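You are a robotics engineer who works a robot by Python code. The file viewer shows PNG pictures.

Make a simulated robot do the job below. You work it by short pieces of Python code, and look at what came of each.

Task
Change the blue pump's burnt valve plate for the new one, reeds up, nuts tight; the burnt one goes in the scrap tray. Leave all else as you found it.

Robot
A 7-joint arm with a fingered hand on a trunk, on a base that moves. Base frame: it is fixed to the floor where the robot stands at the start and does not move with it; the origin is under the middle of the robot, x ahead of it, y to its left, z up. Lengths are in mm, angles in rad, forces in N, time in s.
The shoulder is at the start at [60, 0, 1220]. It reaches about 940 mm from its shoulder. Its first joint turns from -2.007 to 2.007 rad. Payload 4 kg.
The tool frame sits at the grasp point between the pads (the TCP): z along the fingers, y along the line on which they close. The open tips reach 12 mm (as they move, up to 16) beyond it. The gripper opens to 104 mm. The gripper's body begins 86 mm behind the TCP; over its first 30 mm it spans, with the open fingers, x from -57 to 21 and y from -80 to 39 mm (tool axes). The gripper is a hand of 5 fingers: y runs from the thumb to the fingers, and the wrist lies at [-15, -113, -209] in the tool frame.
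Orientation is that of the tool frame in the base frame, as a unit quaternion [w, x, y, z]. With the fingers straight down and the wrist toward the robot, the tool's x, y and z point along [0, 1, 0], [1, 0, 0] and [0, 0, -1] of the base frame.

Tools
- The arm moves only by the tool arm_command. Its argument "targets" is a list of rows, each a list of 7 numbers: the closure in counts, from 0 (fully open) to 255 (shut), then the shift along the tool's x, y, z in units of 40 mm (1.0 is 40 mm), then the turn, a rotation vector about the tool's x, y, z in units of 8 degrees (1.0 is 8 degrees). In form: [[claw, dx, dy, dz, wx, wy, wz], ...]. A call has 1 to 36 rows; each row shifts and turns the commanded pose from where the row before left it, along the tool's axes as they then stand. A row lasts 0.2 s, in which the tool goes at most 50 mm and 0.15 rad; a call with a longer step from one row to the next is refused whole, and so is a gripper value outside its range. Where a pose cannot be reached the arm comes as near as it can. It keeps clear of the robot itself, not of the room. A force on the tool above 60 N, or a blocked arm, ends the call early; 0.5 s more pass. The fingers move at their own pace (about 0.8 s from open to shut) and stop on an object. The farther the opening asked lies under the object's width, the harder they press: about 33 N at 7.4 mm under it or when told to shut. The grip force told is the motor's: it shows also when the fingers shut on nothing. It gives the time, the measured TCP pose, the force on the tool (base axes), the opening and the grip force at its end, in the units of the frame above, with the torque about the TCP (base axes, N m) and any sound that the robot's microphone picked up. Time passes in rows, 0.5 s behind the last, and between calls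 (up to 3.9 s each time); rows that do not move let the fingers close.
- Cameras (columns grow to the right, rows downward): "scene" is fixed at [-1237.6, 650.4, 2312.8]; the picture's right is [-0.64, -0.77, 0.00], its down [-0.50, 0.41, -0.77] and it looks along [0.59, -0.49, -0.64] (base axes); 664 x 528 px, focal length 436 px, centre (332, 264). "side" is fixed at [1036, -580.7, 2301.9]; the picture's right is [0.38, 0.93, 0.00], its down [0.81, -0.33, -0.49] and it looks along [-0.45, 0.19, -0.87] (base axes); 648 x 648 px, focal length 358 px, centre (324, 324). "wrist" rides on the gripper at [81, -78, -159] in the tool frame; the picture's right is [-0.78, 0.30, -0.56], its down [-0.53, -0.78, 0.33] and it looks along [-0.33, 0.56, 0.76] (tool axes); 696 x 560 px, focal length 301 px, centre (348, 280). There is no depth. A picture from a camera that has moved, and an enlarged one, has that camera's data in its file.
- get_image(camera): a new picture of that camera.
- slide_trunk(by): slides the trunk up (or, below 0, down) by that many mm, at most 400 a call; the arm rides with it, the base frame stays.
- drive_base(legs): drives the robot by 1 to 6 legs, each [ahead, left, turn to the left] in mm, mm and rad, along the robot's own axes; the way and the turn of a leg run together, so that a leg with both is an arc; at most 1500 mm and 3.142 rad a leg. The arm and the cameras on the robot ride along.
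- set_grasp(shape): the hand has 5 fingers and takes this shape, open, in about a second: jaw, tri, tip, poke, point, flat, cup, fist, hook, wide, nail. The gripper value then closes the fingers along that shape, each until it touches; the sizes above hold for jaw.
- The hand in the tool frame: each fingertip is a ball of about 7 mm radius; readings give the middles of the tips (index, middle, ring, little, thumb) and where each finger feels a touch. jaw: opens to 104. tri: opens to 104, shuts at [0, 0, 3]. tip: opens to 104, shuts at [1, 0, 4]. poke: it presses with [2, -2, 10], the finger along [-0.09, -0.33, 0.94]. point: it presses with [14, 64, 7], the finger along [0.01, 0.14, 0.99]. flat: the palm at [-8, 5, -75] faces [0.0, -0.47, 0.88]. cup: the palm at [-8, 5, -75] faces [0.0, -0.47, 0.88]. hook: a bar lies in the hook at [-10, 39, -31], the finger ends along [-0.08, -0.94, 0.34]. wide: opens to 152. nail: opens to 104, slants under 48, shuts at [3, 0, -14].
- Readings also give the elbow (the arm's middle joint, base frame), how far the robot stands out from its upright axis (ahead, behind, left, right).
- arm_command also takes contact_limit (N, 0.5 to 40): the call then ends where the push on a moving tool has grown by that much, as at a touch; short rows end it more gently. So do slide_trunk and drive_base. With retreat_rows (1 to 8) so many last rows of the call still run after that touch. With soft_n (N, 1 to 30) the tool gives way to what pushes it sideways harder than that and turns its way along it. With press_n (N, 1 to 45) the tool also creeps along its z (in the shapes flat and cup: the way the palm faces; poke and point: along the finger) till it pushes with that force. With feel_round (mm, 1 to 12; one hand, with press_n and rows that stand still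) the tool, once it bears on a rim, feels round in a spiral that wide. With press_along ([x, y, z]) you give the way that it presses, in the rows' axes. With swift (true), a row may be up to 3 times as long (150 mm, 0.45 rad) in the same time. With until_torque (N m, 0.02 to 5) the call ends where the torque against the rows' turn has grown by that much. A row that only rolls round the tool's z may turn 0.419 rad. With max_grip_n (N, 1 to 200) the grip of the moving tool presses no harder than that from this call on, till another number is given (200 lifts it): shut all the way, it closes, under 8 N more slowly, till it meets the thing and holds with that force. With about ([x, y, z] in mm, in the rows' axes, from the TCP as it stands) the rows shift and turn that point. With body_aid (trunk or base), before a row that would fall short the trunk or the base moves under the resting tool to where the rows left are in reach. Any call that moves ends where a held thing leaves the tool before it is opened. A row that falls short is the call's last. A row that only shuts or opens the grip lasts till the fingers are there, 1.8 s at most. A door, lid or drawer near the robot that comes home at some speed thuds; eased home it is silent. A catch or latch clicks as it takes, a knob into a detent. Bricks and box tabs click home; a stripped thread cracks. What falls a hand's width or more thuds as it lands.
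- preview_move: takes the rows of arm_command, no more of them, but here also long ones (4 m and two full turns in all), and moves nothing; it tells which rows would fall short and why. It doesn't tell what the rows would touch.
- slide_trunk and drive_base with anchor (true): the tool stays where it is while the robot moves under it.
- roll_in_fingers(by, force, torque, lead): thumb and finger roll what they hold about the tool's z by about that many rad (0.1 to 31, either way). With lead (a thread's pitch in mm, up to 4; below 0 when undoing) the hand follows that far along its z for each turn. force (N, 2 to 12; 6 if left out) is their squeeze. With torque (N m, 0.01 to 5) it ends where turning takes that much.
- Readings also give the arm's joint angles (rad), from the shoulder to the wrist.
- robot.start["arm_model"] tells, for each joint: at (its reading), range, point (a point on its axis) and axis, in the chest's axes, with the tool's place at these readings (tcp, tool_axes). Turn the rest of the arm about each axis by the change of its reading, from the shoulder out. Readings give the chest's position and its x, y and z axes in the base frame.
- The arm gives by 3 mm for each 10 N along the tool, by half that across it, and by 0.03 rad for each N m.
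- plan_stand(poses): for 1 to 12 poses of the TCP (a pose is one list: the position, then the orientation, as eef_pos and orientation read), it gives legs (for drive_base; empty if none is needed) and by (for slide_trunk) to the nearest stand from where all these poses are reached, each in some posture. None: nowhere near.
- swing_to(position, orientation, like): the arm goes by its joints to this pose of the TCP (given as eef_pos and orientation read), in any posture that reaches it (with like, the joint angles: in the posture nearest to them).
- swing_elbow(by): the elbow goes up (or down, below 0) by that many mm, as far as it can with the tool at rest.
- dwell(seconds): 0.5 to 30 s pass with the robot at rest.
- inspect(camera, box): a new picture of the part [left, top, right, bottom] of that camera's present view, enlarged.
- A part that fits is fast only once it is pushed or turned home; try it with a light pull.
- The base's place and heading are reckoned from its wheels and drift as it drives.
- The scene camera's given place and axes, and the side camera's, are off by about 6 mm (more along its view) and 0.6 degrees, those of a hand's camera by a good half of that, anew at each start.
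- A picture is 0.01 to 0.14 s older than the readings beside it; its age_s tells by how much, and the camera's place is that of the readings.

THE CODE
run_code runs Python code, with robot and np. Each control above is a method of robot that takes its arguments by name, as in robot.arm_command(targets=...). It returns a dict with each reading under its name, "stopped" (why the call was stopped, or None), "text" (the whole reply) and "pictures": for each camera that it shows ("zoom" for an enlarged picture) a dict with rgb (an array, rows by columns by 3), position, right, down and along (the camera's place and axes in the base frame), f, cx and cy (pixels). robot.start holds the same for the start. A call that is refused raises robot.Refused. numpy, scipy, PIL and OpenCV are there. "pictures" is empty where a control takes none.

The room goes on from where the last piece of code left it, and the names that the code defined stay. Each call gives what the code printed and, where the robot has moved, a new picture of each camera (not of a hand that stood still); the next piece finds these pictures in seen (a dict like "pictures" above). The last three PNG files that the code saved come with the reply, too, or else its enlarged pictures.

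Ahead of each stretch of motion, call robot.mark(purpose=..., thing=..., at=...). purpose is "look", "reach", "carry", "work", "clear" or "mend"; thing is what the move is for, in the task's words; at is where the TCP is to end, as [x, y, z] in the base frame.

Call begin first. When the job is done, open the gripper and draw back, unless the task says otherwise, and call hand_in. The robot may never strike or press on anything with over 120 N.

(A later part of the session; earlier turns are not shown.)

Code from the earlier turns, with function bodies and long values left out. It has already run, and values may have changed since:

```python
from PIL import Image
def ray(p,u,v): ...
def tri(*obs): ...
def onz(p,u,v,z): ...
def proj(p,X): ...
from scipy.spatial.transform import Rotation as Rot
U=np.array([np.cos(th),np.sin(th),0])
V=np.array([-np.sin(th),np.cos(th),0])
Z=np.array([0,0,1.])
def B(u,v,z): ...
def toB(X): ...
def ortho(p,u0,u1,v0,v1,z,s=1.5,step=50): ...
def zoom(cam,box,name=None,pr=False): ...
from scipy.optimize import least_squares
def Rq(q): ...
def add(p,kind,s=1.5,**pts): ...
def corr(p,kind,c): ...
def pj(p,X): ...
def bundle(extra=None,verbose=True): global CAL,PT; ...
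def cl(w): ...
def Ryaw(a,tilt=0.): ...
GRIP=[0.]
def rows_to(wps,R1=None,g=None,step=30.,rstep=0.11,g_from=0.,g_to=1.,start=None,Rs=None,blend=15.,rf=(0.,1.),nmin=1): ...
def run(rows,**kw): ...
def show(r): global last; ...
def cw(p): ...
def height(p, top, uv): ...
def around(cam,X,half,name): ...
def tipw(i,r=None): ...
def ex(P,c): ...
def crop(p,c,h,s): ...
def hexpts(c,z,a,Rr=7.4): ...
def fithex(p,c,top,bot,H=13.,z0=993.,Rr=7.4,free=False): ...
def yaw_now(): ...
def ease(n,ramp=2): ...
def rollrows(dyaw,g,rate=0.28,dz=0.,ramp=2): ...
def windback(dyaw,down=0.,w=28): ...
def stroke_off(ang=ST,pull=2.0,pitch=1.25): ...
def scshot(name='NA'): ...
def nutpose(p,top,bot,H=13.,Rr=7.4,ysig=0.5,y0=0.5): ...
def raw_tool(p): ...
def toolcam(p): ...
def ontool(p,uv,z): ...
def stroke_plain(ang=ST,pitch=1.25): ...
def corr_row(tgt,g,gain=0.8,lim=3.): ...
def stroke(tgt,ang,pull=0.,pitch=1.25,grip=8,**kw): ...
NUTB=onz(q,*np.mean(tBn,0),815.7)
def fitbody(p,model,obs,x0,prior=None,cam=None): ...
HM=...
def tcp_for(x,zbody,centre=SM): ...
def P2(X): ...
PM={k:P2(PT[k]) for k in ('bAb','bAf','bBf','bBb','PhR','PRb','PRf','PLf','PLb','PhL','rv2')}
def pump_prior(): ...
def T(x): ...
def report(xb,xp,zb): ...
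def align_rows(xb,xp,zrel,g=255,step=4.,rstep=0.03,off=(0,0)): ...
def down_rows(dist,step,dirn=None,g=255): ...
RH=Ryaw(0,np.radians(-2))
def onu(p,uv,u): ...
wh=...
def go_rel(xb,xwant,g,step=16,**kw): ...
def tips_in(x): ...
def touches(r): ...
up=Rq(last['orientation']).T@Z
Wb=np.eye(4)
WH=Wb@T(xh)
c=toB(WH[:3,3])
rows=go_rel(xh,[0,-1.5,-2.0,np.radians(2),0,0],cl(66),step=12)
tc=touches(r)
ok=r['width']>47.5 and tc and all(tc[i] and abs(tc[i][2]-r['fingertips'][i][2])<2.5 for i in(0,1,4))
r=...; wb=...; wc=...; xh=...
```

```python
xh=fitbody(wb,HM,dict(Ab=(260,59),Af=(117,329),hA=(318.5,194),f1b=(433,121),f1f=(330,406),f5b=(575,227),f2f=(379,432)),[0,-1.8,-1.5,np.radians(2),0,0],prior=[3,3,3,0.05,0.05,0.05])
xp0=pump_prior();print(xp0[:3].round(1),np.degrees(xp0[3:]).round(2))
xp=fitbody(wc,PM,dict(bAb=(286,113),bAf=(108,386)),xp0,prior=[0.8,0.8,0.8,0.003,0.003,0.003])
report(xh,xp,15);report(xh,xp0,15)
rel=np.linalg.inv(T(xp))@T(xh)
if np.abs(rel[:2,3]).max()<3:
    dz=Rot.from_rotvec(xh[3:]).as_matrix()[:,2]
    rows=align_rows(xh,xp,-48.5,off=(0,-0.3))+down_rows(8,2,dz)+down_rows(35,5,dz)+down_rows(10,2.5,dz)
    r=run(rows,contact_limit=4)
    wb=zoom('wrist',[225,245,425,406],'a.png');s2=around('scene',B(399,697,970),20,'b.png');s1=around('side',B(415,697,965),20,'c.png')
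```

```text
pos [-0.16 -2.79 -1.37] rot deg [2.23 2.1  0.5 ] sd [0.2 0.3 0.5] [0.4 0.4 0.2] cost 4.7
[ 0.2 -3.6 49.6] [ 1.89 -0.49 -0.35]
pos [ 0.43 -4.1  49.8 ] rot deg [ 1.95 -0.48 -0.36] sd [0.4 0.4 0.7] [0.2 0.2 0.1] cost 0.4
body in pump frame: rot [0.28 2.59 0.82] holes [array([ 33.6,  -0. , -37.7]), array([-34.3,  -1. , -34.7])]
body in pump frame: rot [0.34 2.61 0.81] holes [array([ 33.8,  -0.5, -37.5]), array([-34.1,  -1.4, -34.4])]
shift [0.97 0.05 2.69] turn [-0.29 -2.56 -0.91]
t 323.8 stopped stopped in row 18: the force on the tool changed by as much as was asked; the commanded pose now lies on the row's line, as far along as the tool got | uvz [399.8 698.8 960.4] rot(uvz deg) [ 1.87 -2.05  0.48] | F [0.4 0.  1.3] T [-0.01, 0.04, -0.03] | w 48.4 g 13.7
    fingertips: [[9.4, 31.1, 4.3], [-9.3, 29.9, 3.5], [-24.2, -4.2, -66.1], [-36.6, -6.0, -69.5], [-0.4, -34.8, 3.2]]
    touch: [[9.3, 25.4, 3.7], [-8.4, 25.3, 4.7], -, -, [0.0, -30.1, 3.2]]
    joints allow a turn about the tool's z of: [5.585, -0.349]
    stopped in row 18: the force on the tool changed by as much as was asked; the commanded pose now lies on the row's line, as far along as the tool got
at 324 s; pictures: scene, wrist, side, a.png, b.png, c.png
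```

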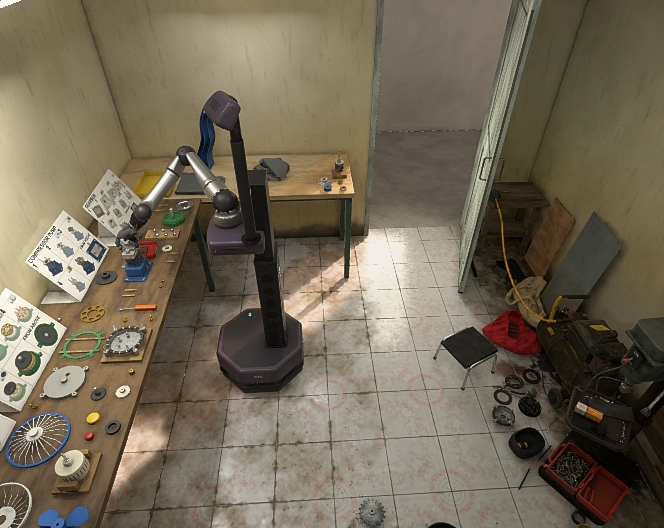

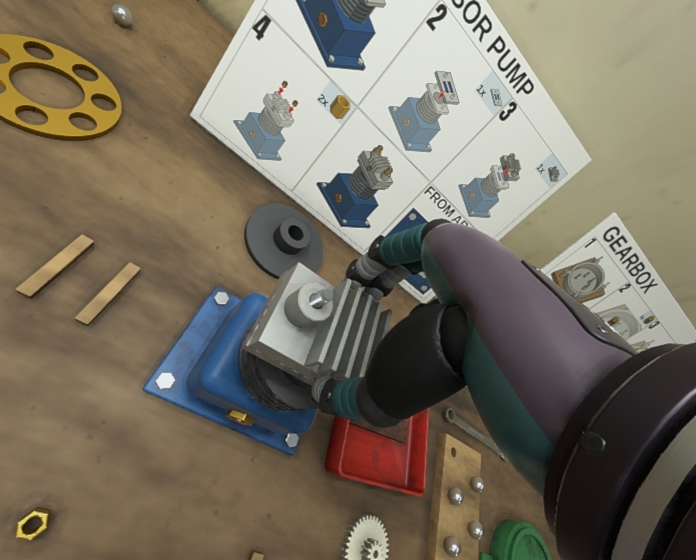

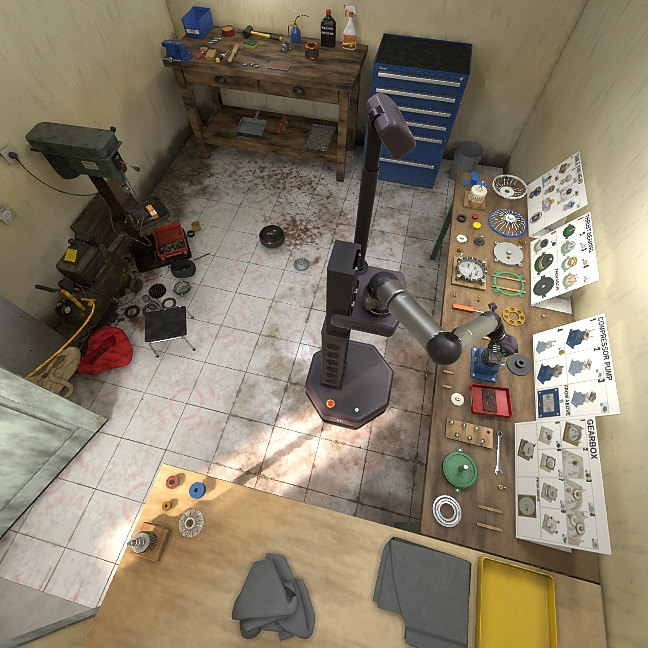

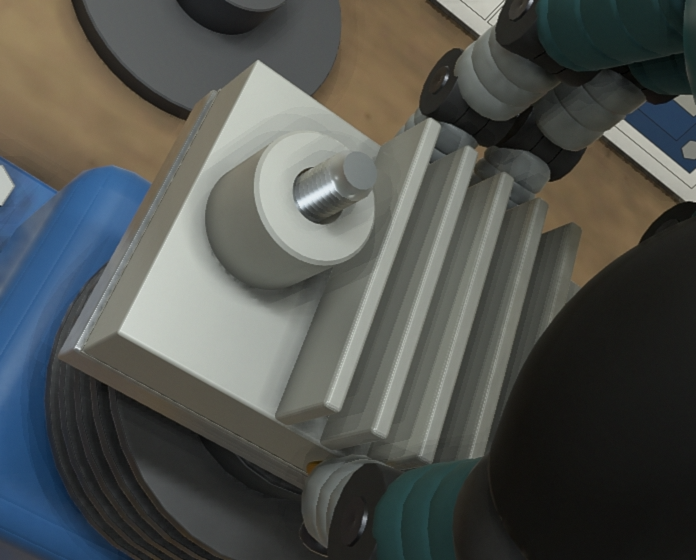

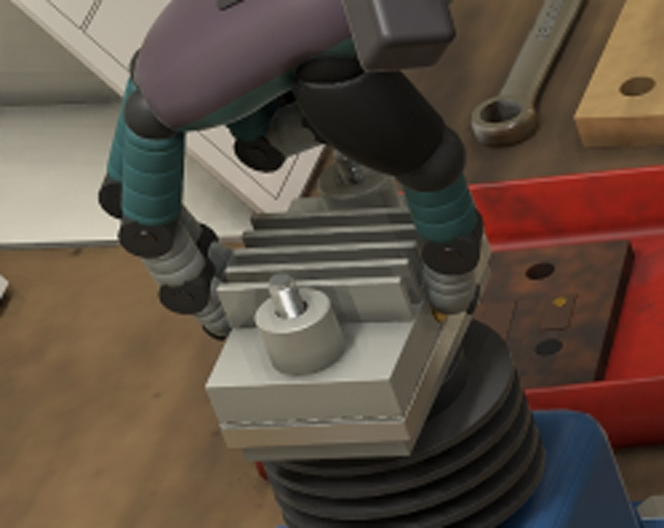

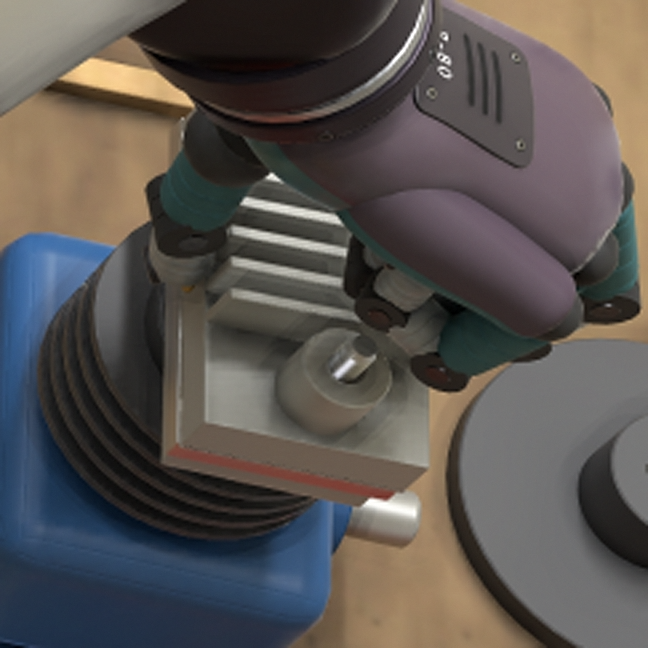

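```python
robot.mark(purpose='clear',thing='head of the blue pump',at=list(map(float,B(400,697,1015))))
r=run([[cl(70),0,0,0,0,0,0],[cl(70),0,0,0,0,0,0]])
if 'touch' not in r['text']:
    RNB=Ryaw(np.radians(2.5),np.radians(-5))
    robot.mark(purpose='reach',thing='nut for the right stud',at=list(map(float,NUTB-Z*2)))
    r=run(rows_to([B(400,698,1025),B(325,565,1025),B(317,554,850)],RNB,g=cl(90),step=38,blend=35,g_from=0.5,rf=(0.2,0.9)))
    r=robot.set_grasp(shape='tip');show(r);GRIP[0]=0;print(last['joint angles'],toB(last['elbow']))
    wb=zoom('wrist',[255,280,371,373],'a.png');s2=around('scene',B(399,697,970),20,'b.png');s1=around('side',B(399,697,965),20,'c.png')
```

```text
t 325.4 stopped None | uvz [399.7 698.7 960.5] rot(uvz deg) [ 2.05 -2.23  0.48] | F [0.2 1.  0.8] T [0.02, -0.02, -0.01] | w 72.3 g 0.0
    mean force: [0.05, 0.05, -0.01]
    fingertips: [[8.6, 41.9, 4.3], [-9.7, 41.2, 3.5], [-24.9, -7.0, -56.1], [-35.7, -7.6, -62.2], [0.2, -42.7, 3.3]]
    joints allow a turn about the tool's z of: [5.585, -0.349]
t 328.6 stopped None | uvz [317.6 552.1 849.6] rot(uvz deg) [ 5.11 -0.15  2.51] | F [-0.8 -0.9 -0.7] T [-0.01, -0.02, 0.0] | w 91.8 g 0.1
    fingertips: [[8.6, 52.0, 3.9], [-8.9, 51.9, 4.2], [-24.9, -7.0, -56.1], [-36.3, -9.1, -61.4], [0.1, -52.4, 3.5]]
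    joints allow a turn about the tool's z of: [2.618, -4.363]
t 329.5 stopped None | uvz [317.5 552.1 849.4] rot(uvz deg) [ 5.   -0.19  2.51] | F [ 0.7 -1.   0.1] T [0.03, 0.01, -0.01] | w 91.8 g 0.0
    fingertips: [[0.1, 58.5, 1.9], [-8.4, -3.9, -45.8], [-24.9, -7.0, -56.1], [-36.3, -9.1, -61.4], [0.4, -60.4, 0.8]]
[0.792, 1.539, 0.871, 2.253, 0.286, -1.154, -1.216] [ 637.   424.2 1230.9]
at 332 s; pictures: scene, wrist, side, a.png, b.png, c.png
```

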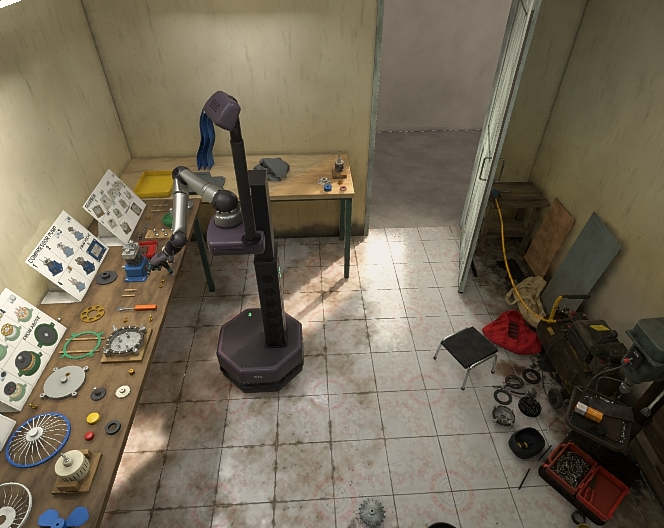

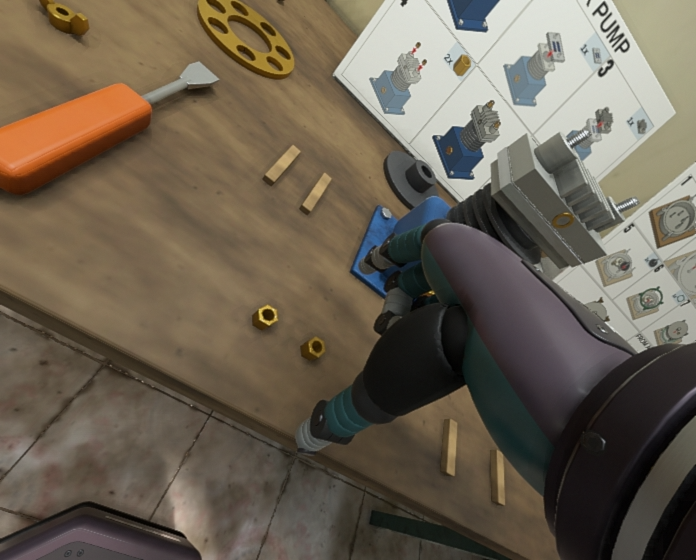

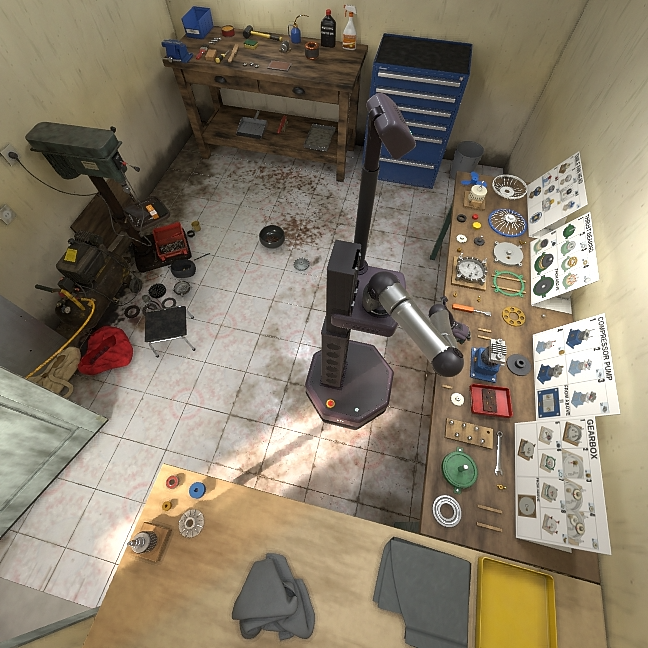

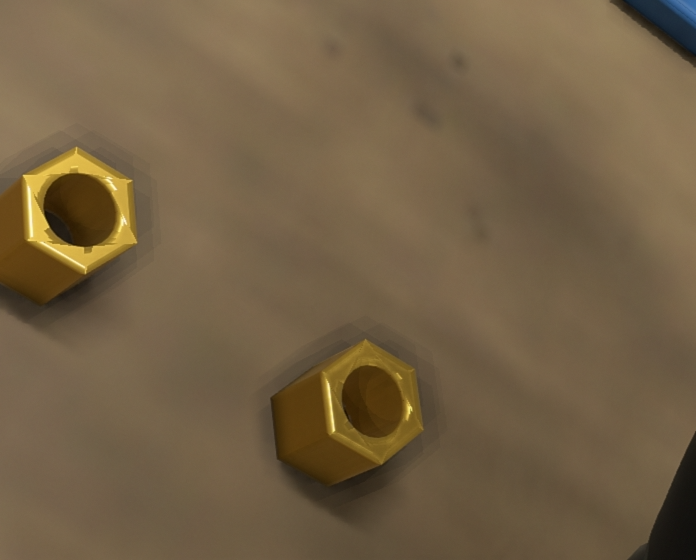

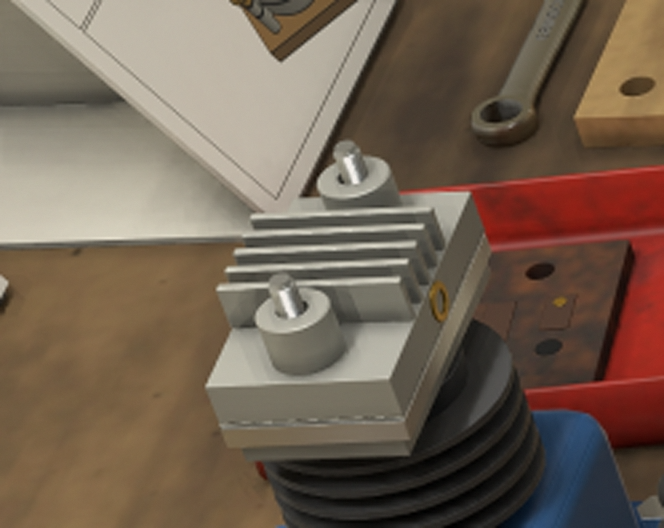

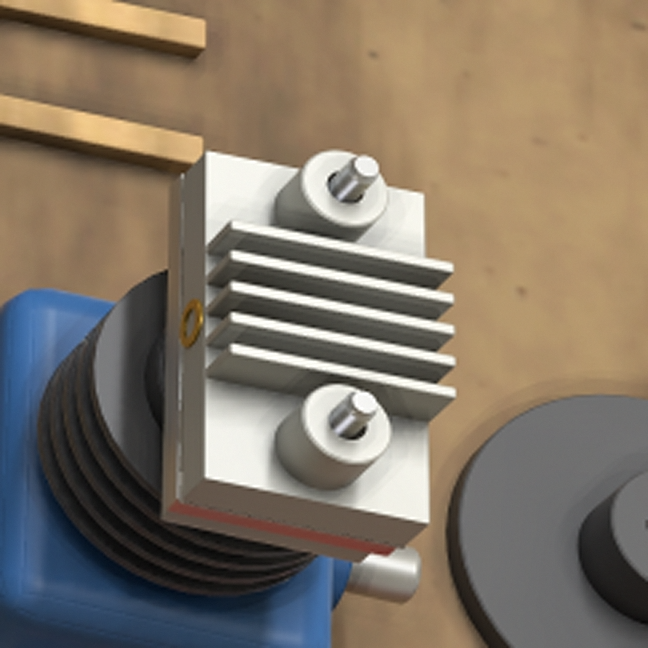

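```python
def tool_on_level(p,uv,zw,tcpz=None):
    """point on the world level zw seen at uv, in the tool frame"""
    o,d=ray(toolcam(p),*uv);up=Rq(p['q']).T@Z;h=zw-(p['tcp'][2] if tcpz is None else tcpz)
    return o+d*(h-o@up)/(d@up)
tB2=[(365,338),(415,369),(424,429),(382,465),(331,433),(324,371)];tA2=[(77,147),(132,180),(137,242),(85,274),(27,240),(23,176)]
nb=tool_on_level(wb,np.mean(tB2,0),815.4);Rm=Rq(last['orientation'])
print(nb.round(1),toB(Rm@nb+last['eef_pos']),toB(Rm@tool_on_level(wb,np.mean(tA2,0),815.4)+last['eef_pos']))
print(fithex(cw(wb),B(317,554,0),tB2,[(271,397),(278,458),(330,486)],z0=816,free=True))
up=Rm.T@Z
centre=nb-6.5*up
d=centre-np.array([0.7,-0.3,4.6]);print(d.round(1))
rows=rows_to([d],None,g=cl(26),start=np.zeros(3),Rs=np.eye(3),step=9,g_to=0.7)
r=run(rows+[[cl(26),0,0,0,0,0,0]],contact_limit=6)
wa=zoom('wrist',[285,280,401,373],'a.png')
```

```text
[ 0.  -2.4 33.9] [317.6 552.6 815.4] [276.  553.3 815.4]
(np.float64(814.2), np.float64(2.3), array([0.67, 0.88]), np.float64(7.4))
[-0.6 -2.7 35.8]
t 335.9 stopped None | uvz [316.6 554.3 813.2] rot(uvz deg) [ 4.93 -0.33  2.51] | F [0.4 0.9 1. ] T [0.01, -0.02, 0.01] | w 25.5 g 0.1
    fingertips: [[0.9, 16.5, 2.8], [-8.3, -3.8, -47.8], [-24.9, -7.0, -56.1], [-36.6, -8.3, -62.4], [0.0, -17.8, 2.1]]
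    touch: [-, -, -, -, [4.1, -20.4, 11.1]]
    joints allow a turn about the tool's z of: [0.698, -4.363]
at 336 s; pictures: scene, wrist, side, a.png
```

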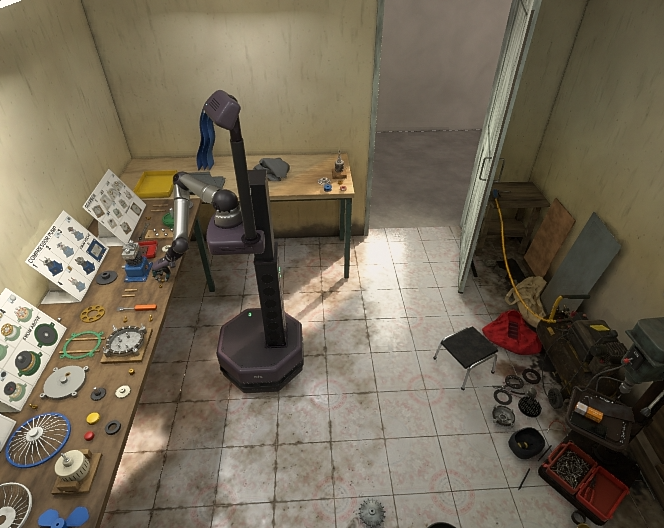

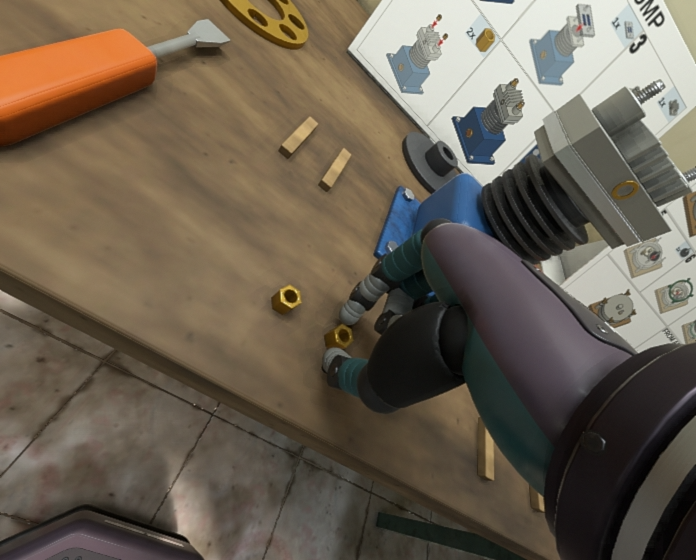

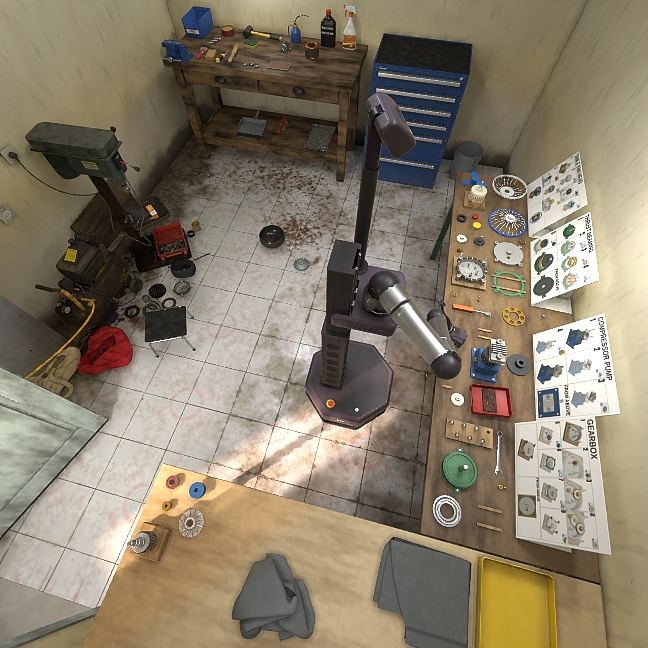

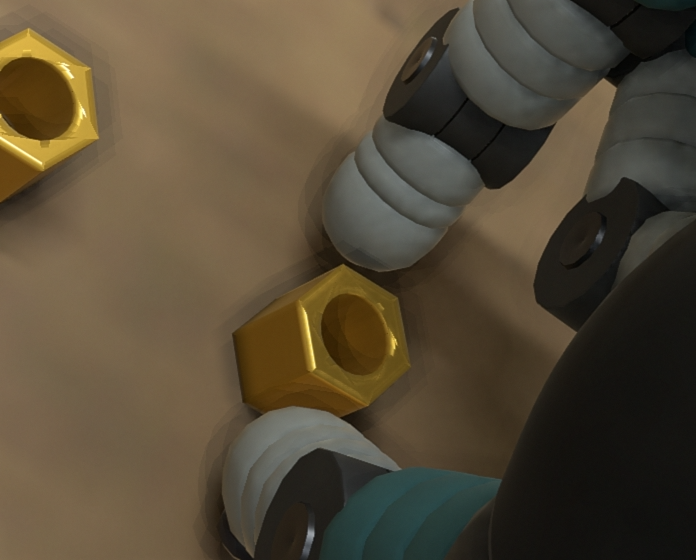

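```python
t6=[(343,264),(397,297),(411,365),(368,404),(314,371),(301,298)]
nb=tool_on_level(wa,np.mean(t6,0),814.3);up=Rq(last['orientation']).T@Z;centre=nb-6.5*up;print(centre.round(1))
d=np.array([np.clip(centre[0]-0.6,-1.5,1.5),np.clip(centre[1]+0.4,-1.5,1.5),0.4])
r=run([[cl(20)]+list(map(float,d/40))+[0,0,0],[255,0,0,0,0,0,0]],max_grip_n=8)
wa=zoom('wrist',[285,280,401,373],'a.png')
robot.mark(purpose='carry',thing='nut, onto the right stud',at=list(map(float,B(433.3,696.4,995))))
r=run(down_rows(20,7,up))
wb=zoom('wrist',[285,280,401,373],'b.png');s2=around('scene',last['eef_pos'],20,'c.png')
```

```text
[ 0.6 -1.9  5.3]
t 337.1 stopped None | uvz [317.1 553.  813.5] rot(uvz deg) [ 4.89 -0.22  2.62] | F [-0.5 -0.1  0.9] T [0.0, 0.01, 0.0] | w 17.4 g 7.8
    fingertips: [[1.1, 10.8, 2.8], [-8.0, -2.9, -55.8], [-23.6, -6.5, -63.3], [-35.8, -7.6, -68.6], [0.7, -12.9, 1.5]]
    touch: [[1.1, 5.9, 2.3], -, -, -, [0.2, -6.6, 2.3]]
    joints allow a turn about the tool's z of: [0.698, -4.363]
t 338.2 stopped None | uvz [318.  552.6 831.9] rot(uvz deg) [ 4.89 -0.22  2.62] | F [-0.6 -0.3 -0.2] T [0.04, 0.03, -0.02] | w 12.7 g 8.2
    fingertips: [[1.1, 10.8, 2.8], [-8.0, -1.7, -58.7], [-25.4, -4.3, -65.6], [-36.7, -6.1, -70.0], [-0.3, -12.1, 3.7]]
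    touch: [[0.9, 5.7, 3.2], -, -, -, [0.1, -7.0, 2.9]]
    joints allow a turn about the tool's z of: [0.873, -4.363]
at 338 s; pictures: scene, wrist, side, a.png, b.png, c.png
```

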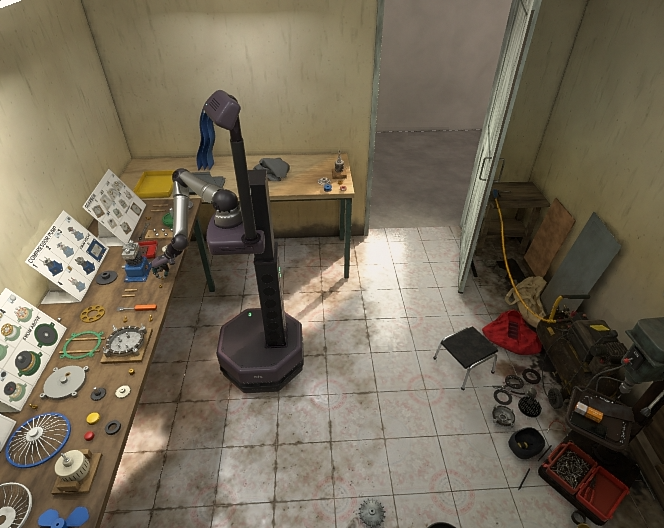

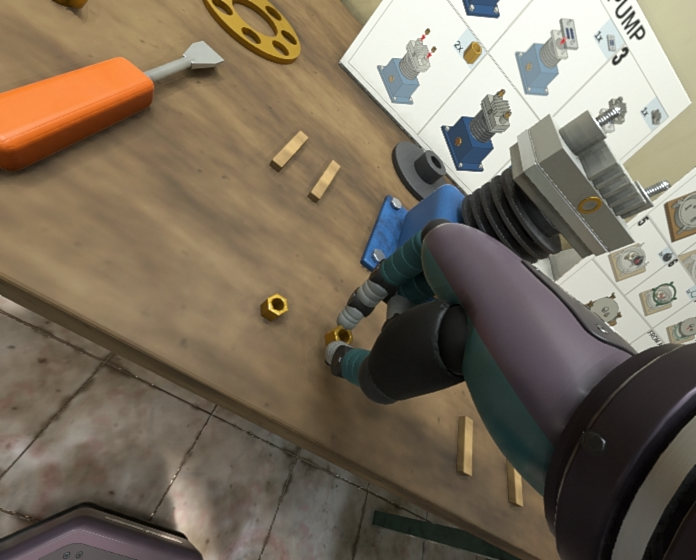

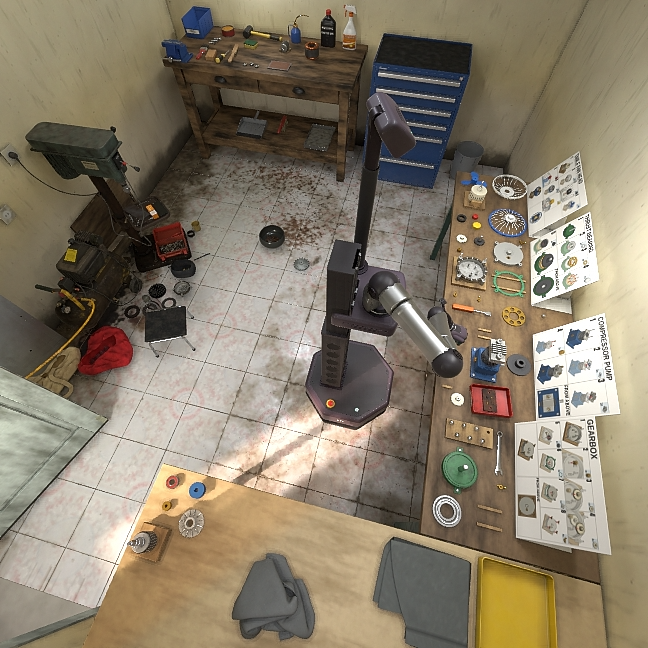

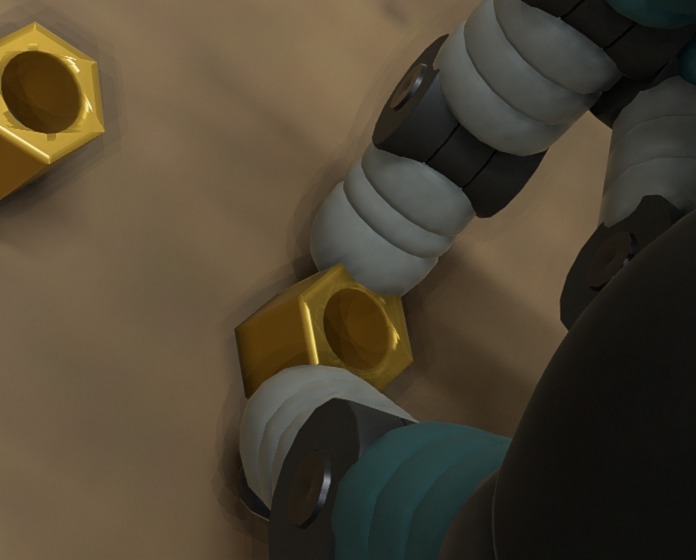

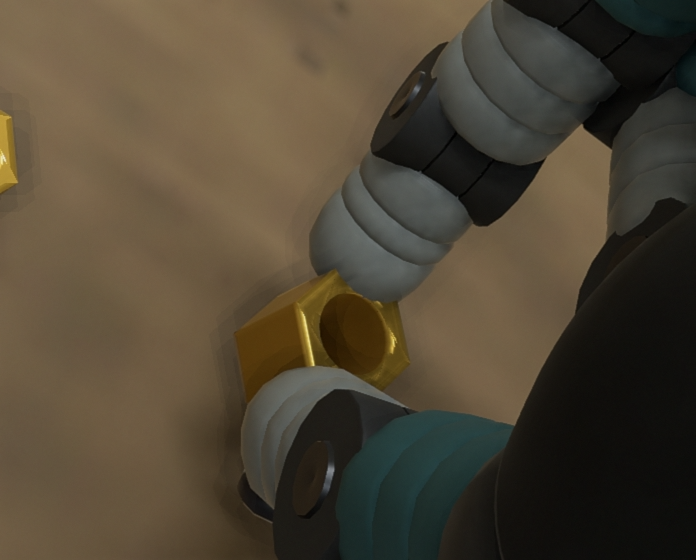

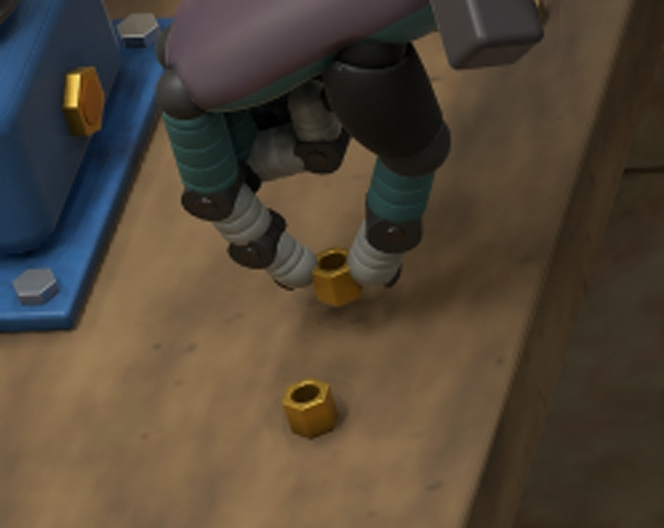

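```python
x=nutpose(wb,[(336,270),(410,361),(313,368),(297,303)],[(234,333),(247,401)],y0=-0.8,ysig=0.3)
def nut_target(x,c,zbottom,yaw,tilt):
    Rt=Ryaw(yaw,tilt);ax=Rot.from_rotvec([x[3],x[4],0]).as_matrix()[:,2]
    return c+Z*zbottom-Rt@(x[:3]+6.5*ax),Rt
xnut=np.array([0.6,-0.9,6.3,np.radians(4.5),0,0])
t,Rt=nut_target(xnut,B(433.3,696.4,0),997,np.radians(150),np.radians(-4.5));print(toB(t))
rows=rows_to([B(325,560,1025),t+Z*22,t],Rt,step=30,rstep=0.147,blend=60,rf=(0.12,0.97));print(len(rows))
def vroll(dyaw,g,up,rate=0.146,ramp=2):
    n=int(np.ceil(abs(dyaw)/rate))+ramp;e=np.diff(np.concatenate([[0],ease(n,ramp)]))
    return [[float(g),0,0,0]+list(map(float,up*dyaw*k/np.radians(8))) for k in e]
print(robot.preview_move(targets=rows)['text'])
```

```text
centre [-0.8 -0.4  8.1] tilt deg [ 4.6 -0.8] ang 57.2 cost 15.1
[ 432.6  696.4 1009.9]
27
every row is in reach
fingertips at the last pose, as now bent (base frame): [[749.0, 305.0, 1008.0], [762.0, 320.0, 1069.0], [757.0, 336.0, 1075.0], [754.0, 348.0, 1079.0], [770.0, 316.0, 1006.0]]
at 338 s; pictures: scene, wrist, side
```

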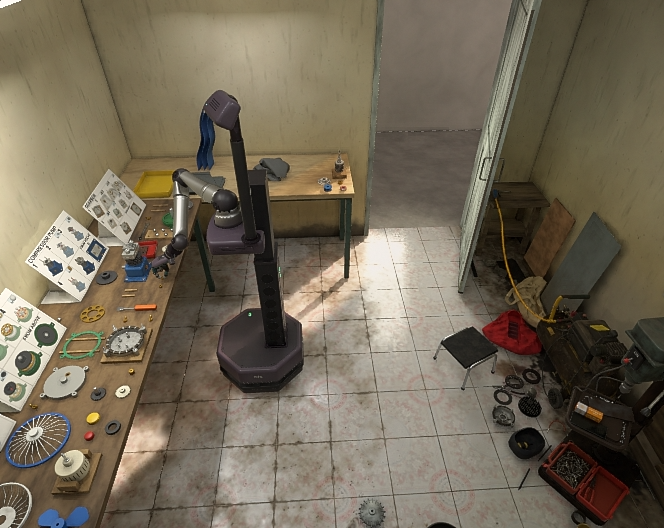

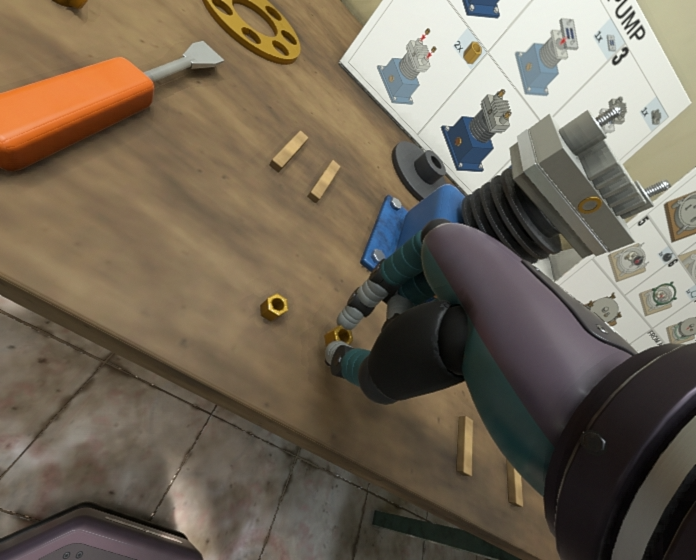

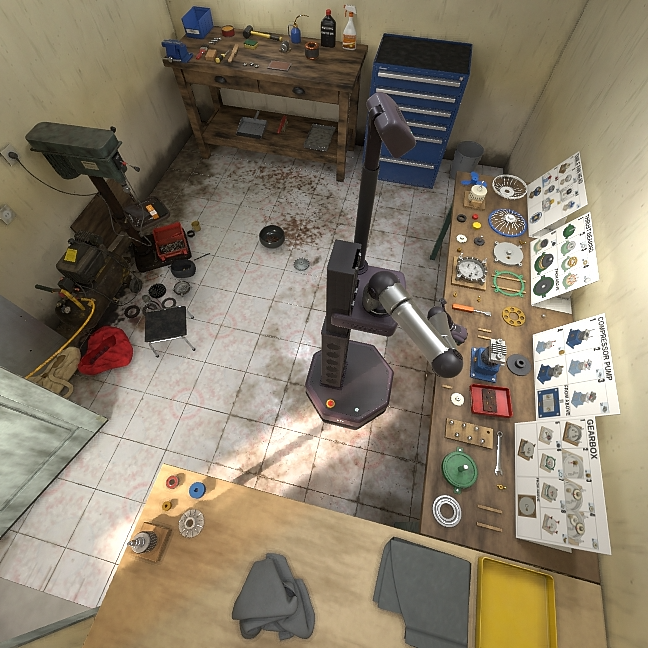

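```python
r=run(rows+[[255,0,0,0,0,0,0]]);print(last['joint angles'],toB(last['elbow']))
wb=zoom('wrist',[275,285,391,378],'a.png');s2=around('scene',B(433,697,995),20,'b.png');s1=around('side',B(433,697,995),20,'c.png')
```

```text
t 344.1 stopped None | uvz [ 432.7  697.2 1009.6] rot(uvz deg) [  1.92   5.68 150.14] | F [-0.3 -0.3 -0.3] T [-0.02, -0.01, 0.03] | w 12.0 g 7.6
    fingertips: [[2.0, 10.1, 3.3], [-8.4, -1.8, -57.9], [-25.4, -4.3, -65.6], [-36.7, -6.1, -70.0], [-0.3, -12.1, 3.7]]
    touch: [[1.5, 6.0, 3.4], -, -, -, [-0.5, -8.4, 3.1]]
    joints allow a turn about the tool's z of: [5.934, -0.698]
[0.433, 1.285, 0.78, 0.82, -0.354, 1.84, -2.505] [ 528.2  481.5 1319.3]
at 344 s; pictures: scene, wrist, side, a.png, b.png, c.png
```

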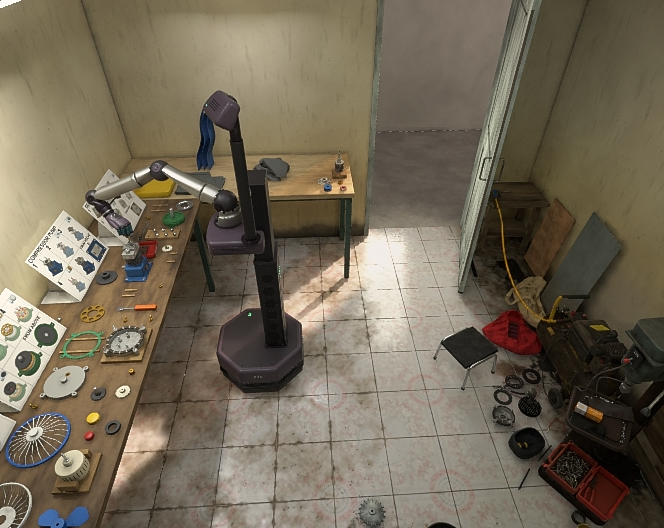

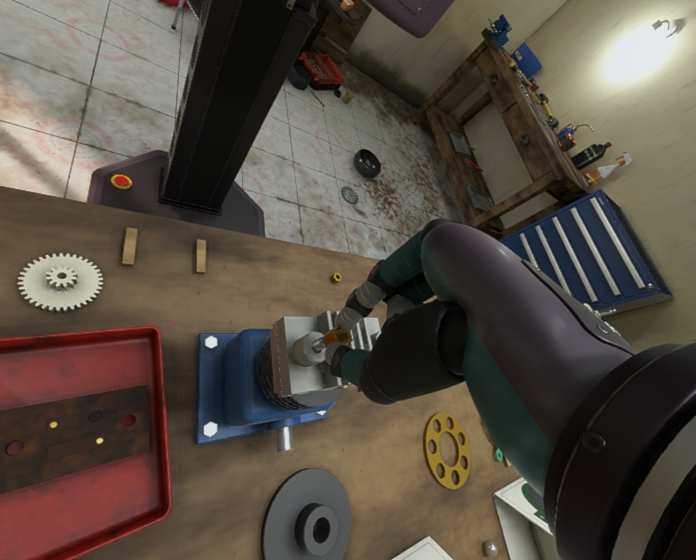

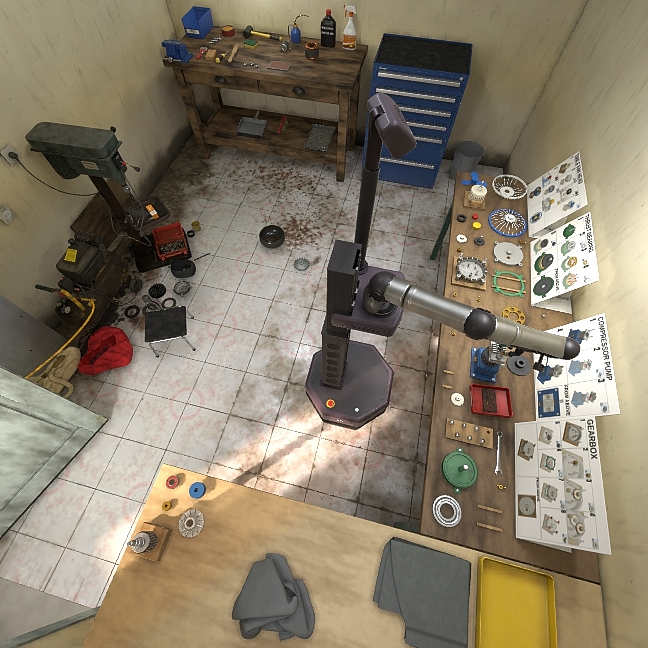

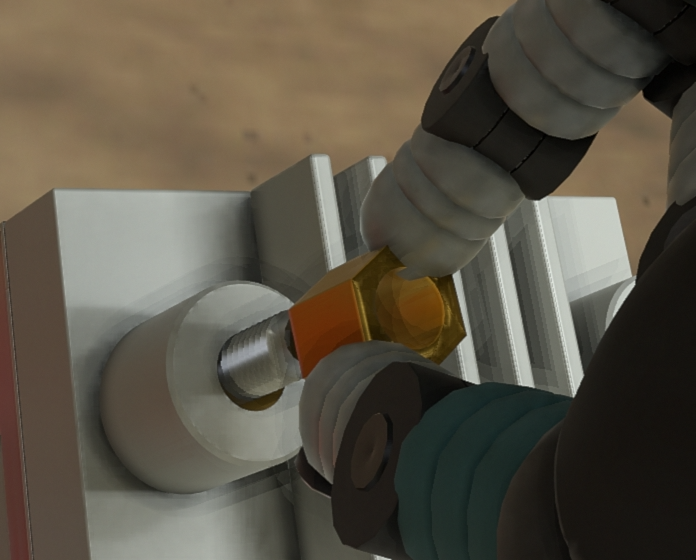

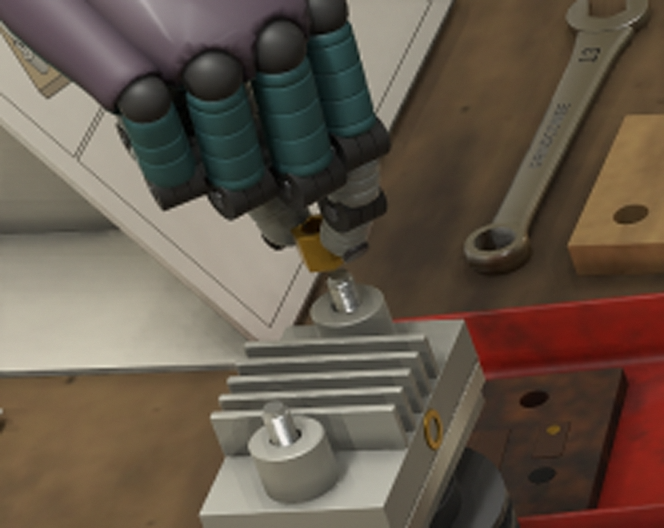

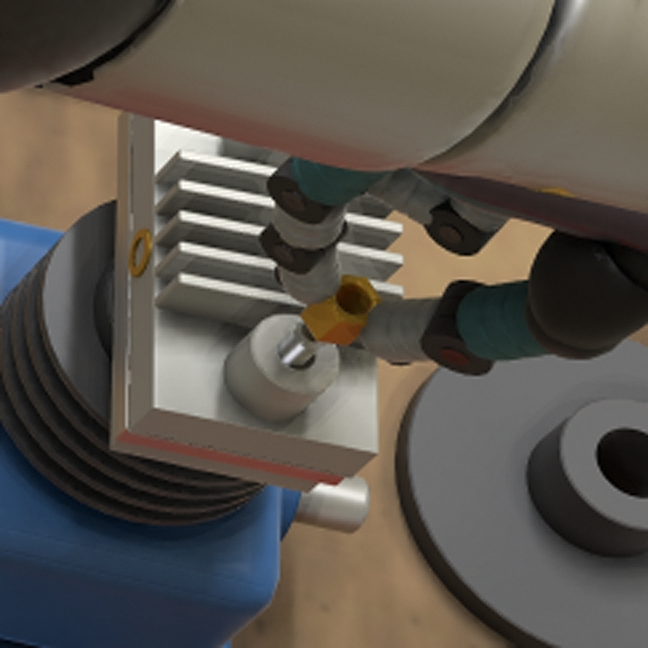

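```python
wz=zoom('wrist',[308,312,368,360],'a.png')
qs=corr(s1,'side',CAL);qc=corr(s2,'scene',CAL)
Image.fromarray(crop(s1,(325,325),70,5)).save('b.png');Image.fromarray(crop(s2,(330,262),70,5)).save('c.png')
for z in (978.3,990.4,996,1009): print(z,pj(qs,B(433.3,696.4,z)).round(),pj(qc,B(433.3,696.4,z)).round(),pj(cw(wz),B(433.3,696.4,z)).round())
```

```text
978.3 [292. 351.] [351. 305.] [106. 402.]
990.4 [313. 332.] [339. 275.] [213. 354.]
996 [323. 322.] [334. 260.] [266. 331.]
1009 [346. 301.] [322. 227.] [396. 272.]
at 344 s; pictures: a.png, b.png, c.png
```

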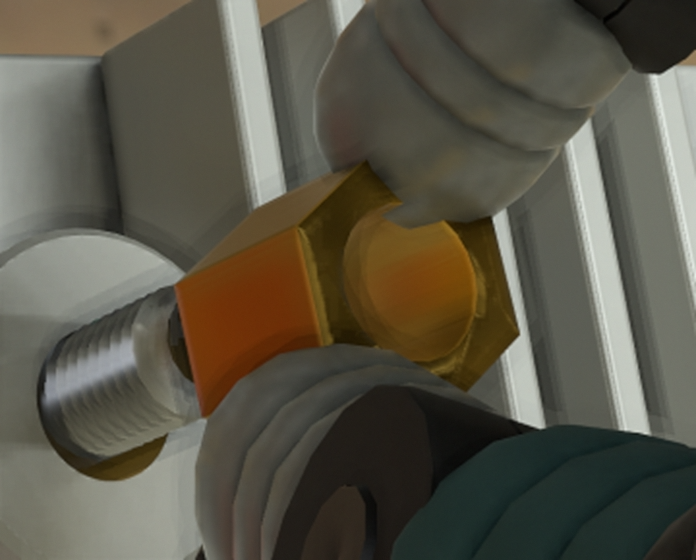

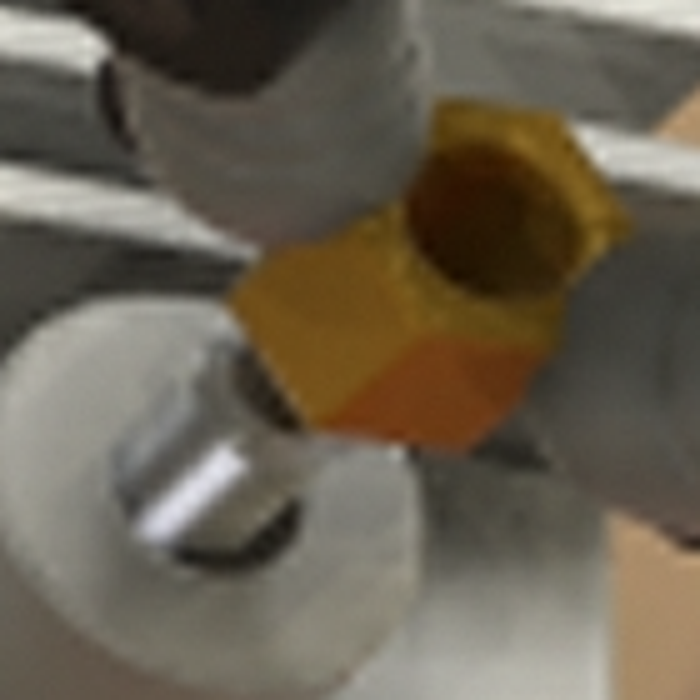

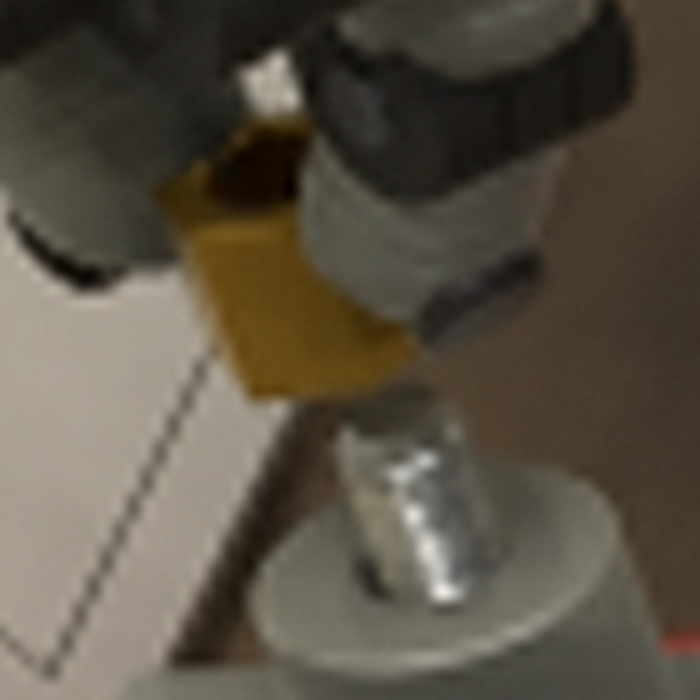

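```python
def fitnut3(views,c0,H=13.,Rr=7.4):
    best=None
    for a0 in np.radians([0,20,40]):
        def res(x):
            Rm=Rot.from_rotvec(x[3]*U+x[4]*V).as_matrix();r=[];c=B(*x[:3])
            for q,sg,top,bot,cen,fl in views:
                sh=B(*x[6:9]) if fl else 0
                for dz,L in((H/2,top),(-H/2,bot)):
                    S=np.array([pj(q,c+sh+Rm@(Rr*(np.cos(x[5]+k*np.pi/3)*U+np.sin(x[5]+k*np.pi/3)*V)+Z*dz)) for k in range(6)])
                    for uv in L: d=S-uv;r+=list(d[np.argmin((d**2).sum(1))]/sg)
                if cen: r+=list((pj(q,c+sh+Rm@(Z*H/2))-cen)/sg)
            return r+list(x[6:9]/1.0)+[x[3]/0.3,x[4]/0.3]
        s=least_squares(res,[*c0,0,0,a0,0,0,0])
        if best is None or s.cost<best.cost: best=s
    x=best.x;Rm=Rot.from_rotvec(x[3]*U+x[4]*V).as_matrix();bot=B(*x[:3])-Rm@Z*H/2
    print('centre',x[:3].round(1),'bottom',toB(bot),'tilt about u,v',np.degrees(x[3:5]).round(1),'ang',round(np.degrees(x[5])%60,1),'wrist shift',x[6:].round(1),'cost',round(best.cost,1))
    return x,bot,Rm
views=[(qs,1.2,[(342.6,275),(367,277.4),(382,299.4),(337.4,323)],[(300.6,315),(317.4,340.6),(347.4,345.4)],(354.6,299.4),0),
       (qc,1.2,[(290.6,231),(297.6,239.6)],[(310,271.6),(333,270)],(314.4,225.6),0),
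       (cw(wz),4,[(366,160),(518,335),(301,228)],[(175,286),(202,417)],(410,282),1)]
x,bot,Rn=fitnut3(views,[433,699,1003])
print('stud by side',toB(onz(qs,311,334,990.4)),toB(onz(qs,296,352,981)),'scene',toB(onz(qc,338.5,275,990.4)))
```

```text
centre [ 432.5  698.1 1003.1] bottom [432.2 698.1 996.6] tilt about u,v [-0.3  2.8] ang 34.6 wrist shift [ 0.  -1.  -0.4] cost 41.0
stud by side [434.2 695.8 990.4] [434.8 696.1 981. ] scene [433.3 696.8 990.4]
at 344 s; pictures: none, as the robot has not moved
```

```python
Rm=Rq(last['orientation']);p=np.array(last['eef_pos'])
Rc=Rot.from_rotvec(-0.8*(x[3]*U+x[4]*V)).as_matrix()
goal=B(433.5,696.3,993.5)
pn=goal+Rc@(p-bot);Rt=Rc@Rm
NC=Rm.T@(B(*x[:3])-p);print('nut centre in tool',NC.round(1))
dn=-Rt.T@Z
rows=rows_to([pn],Rt,step=3,nmin=2)+down_rows(15,1.5,dn)
r=run(rows,contact_limit=2)
wb=zoom('wrist',[285,280,401,373],'a.png');s2=around('scene',B(433,697,995),20,'b.png');s1=around('side',B(433,697,995),20,'c.png')
```

```text
nut centre in tool [-0.6 -1.2  6.4]
t 346.0 stopped stopped in row 7: the force on the tool changed by as much as was asked; the commanded pose now lies on the row's line, as far along as the tool got | uvz [ 433.6  693.6 1003.7] rot(uvz deg) [ -0.89   4.78 150.17] | F [ 0.4 -0.4  0.9] T [0.0, 0.01, 0.0] | w 12.1 g 8.3
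    fingertips: [[2.0, 10.1, 3.3], [-8.4, -1.8, -57.9], [-25.4, -4.3, -65.6], [-36.7, -6.1, -70.0], [0.5, -13.3, 2.6]]
    touch: [[2.6, 5.6, 2.2], -, -, -, [1.8, -8.7, 3.7]]
    joints allow a turn about the tool's z of: [5.934, -0.698]
    stopped in row 7: the force on the tool changed by as much as was asked; the commanded pose now lies on the row's line, as far along as the tool got
at 346 s; pictures: scene, wrist, side, a.png, b.png, c.png
```

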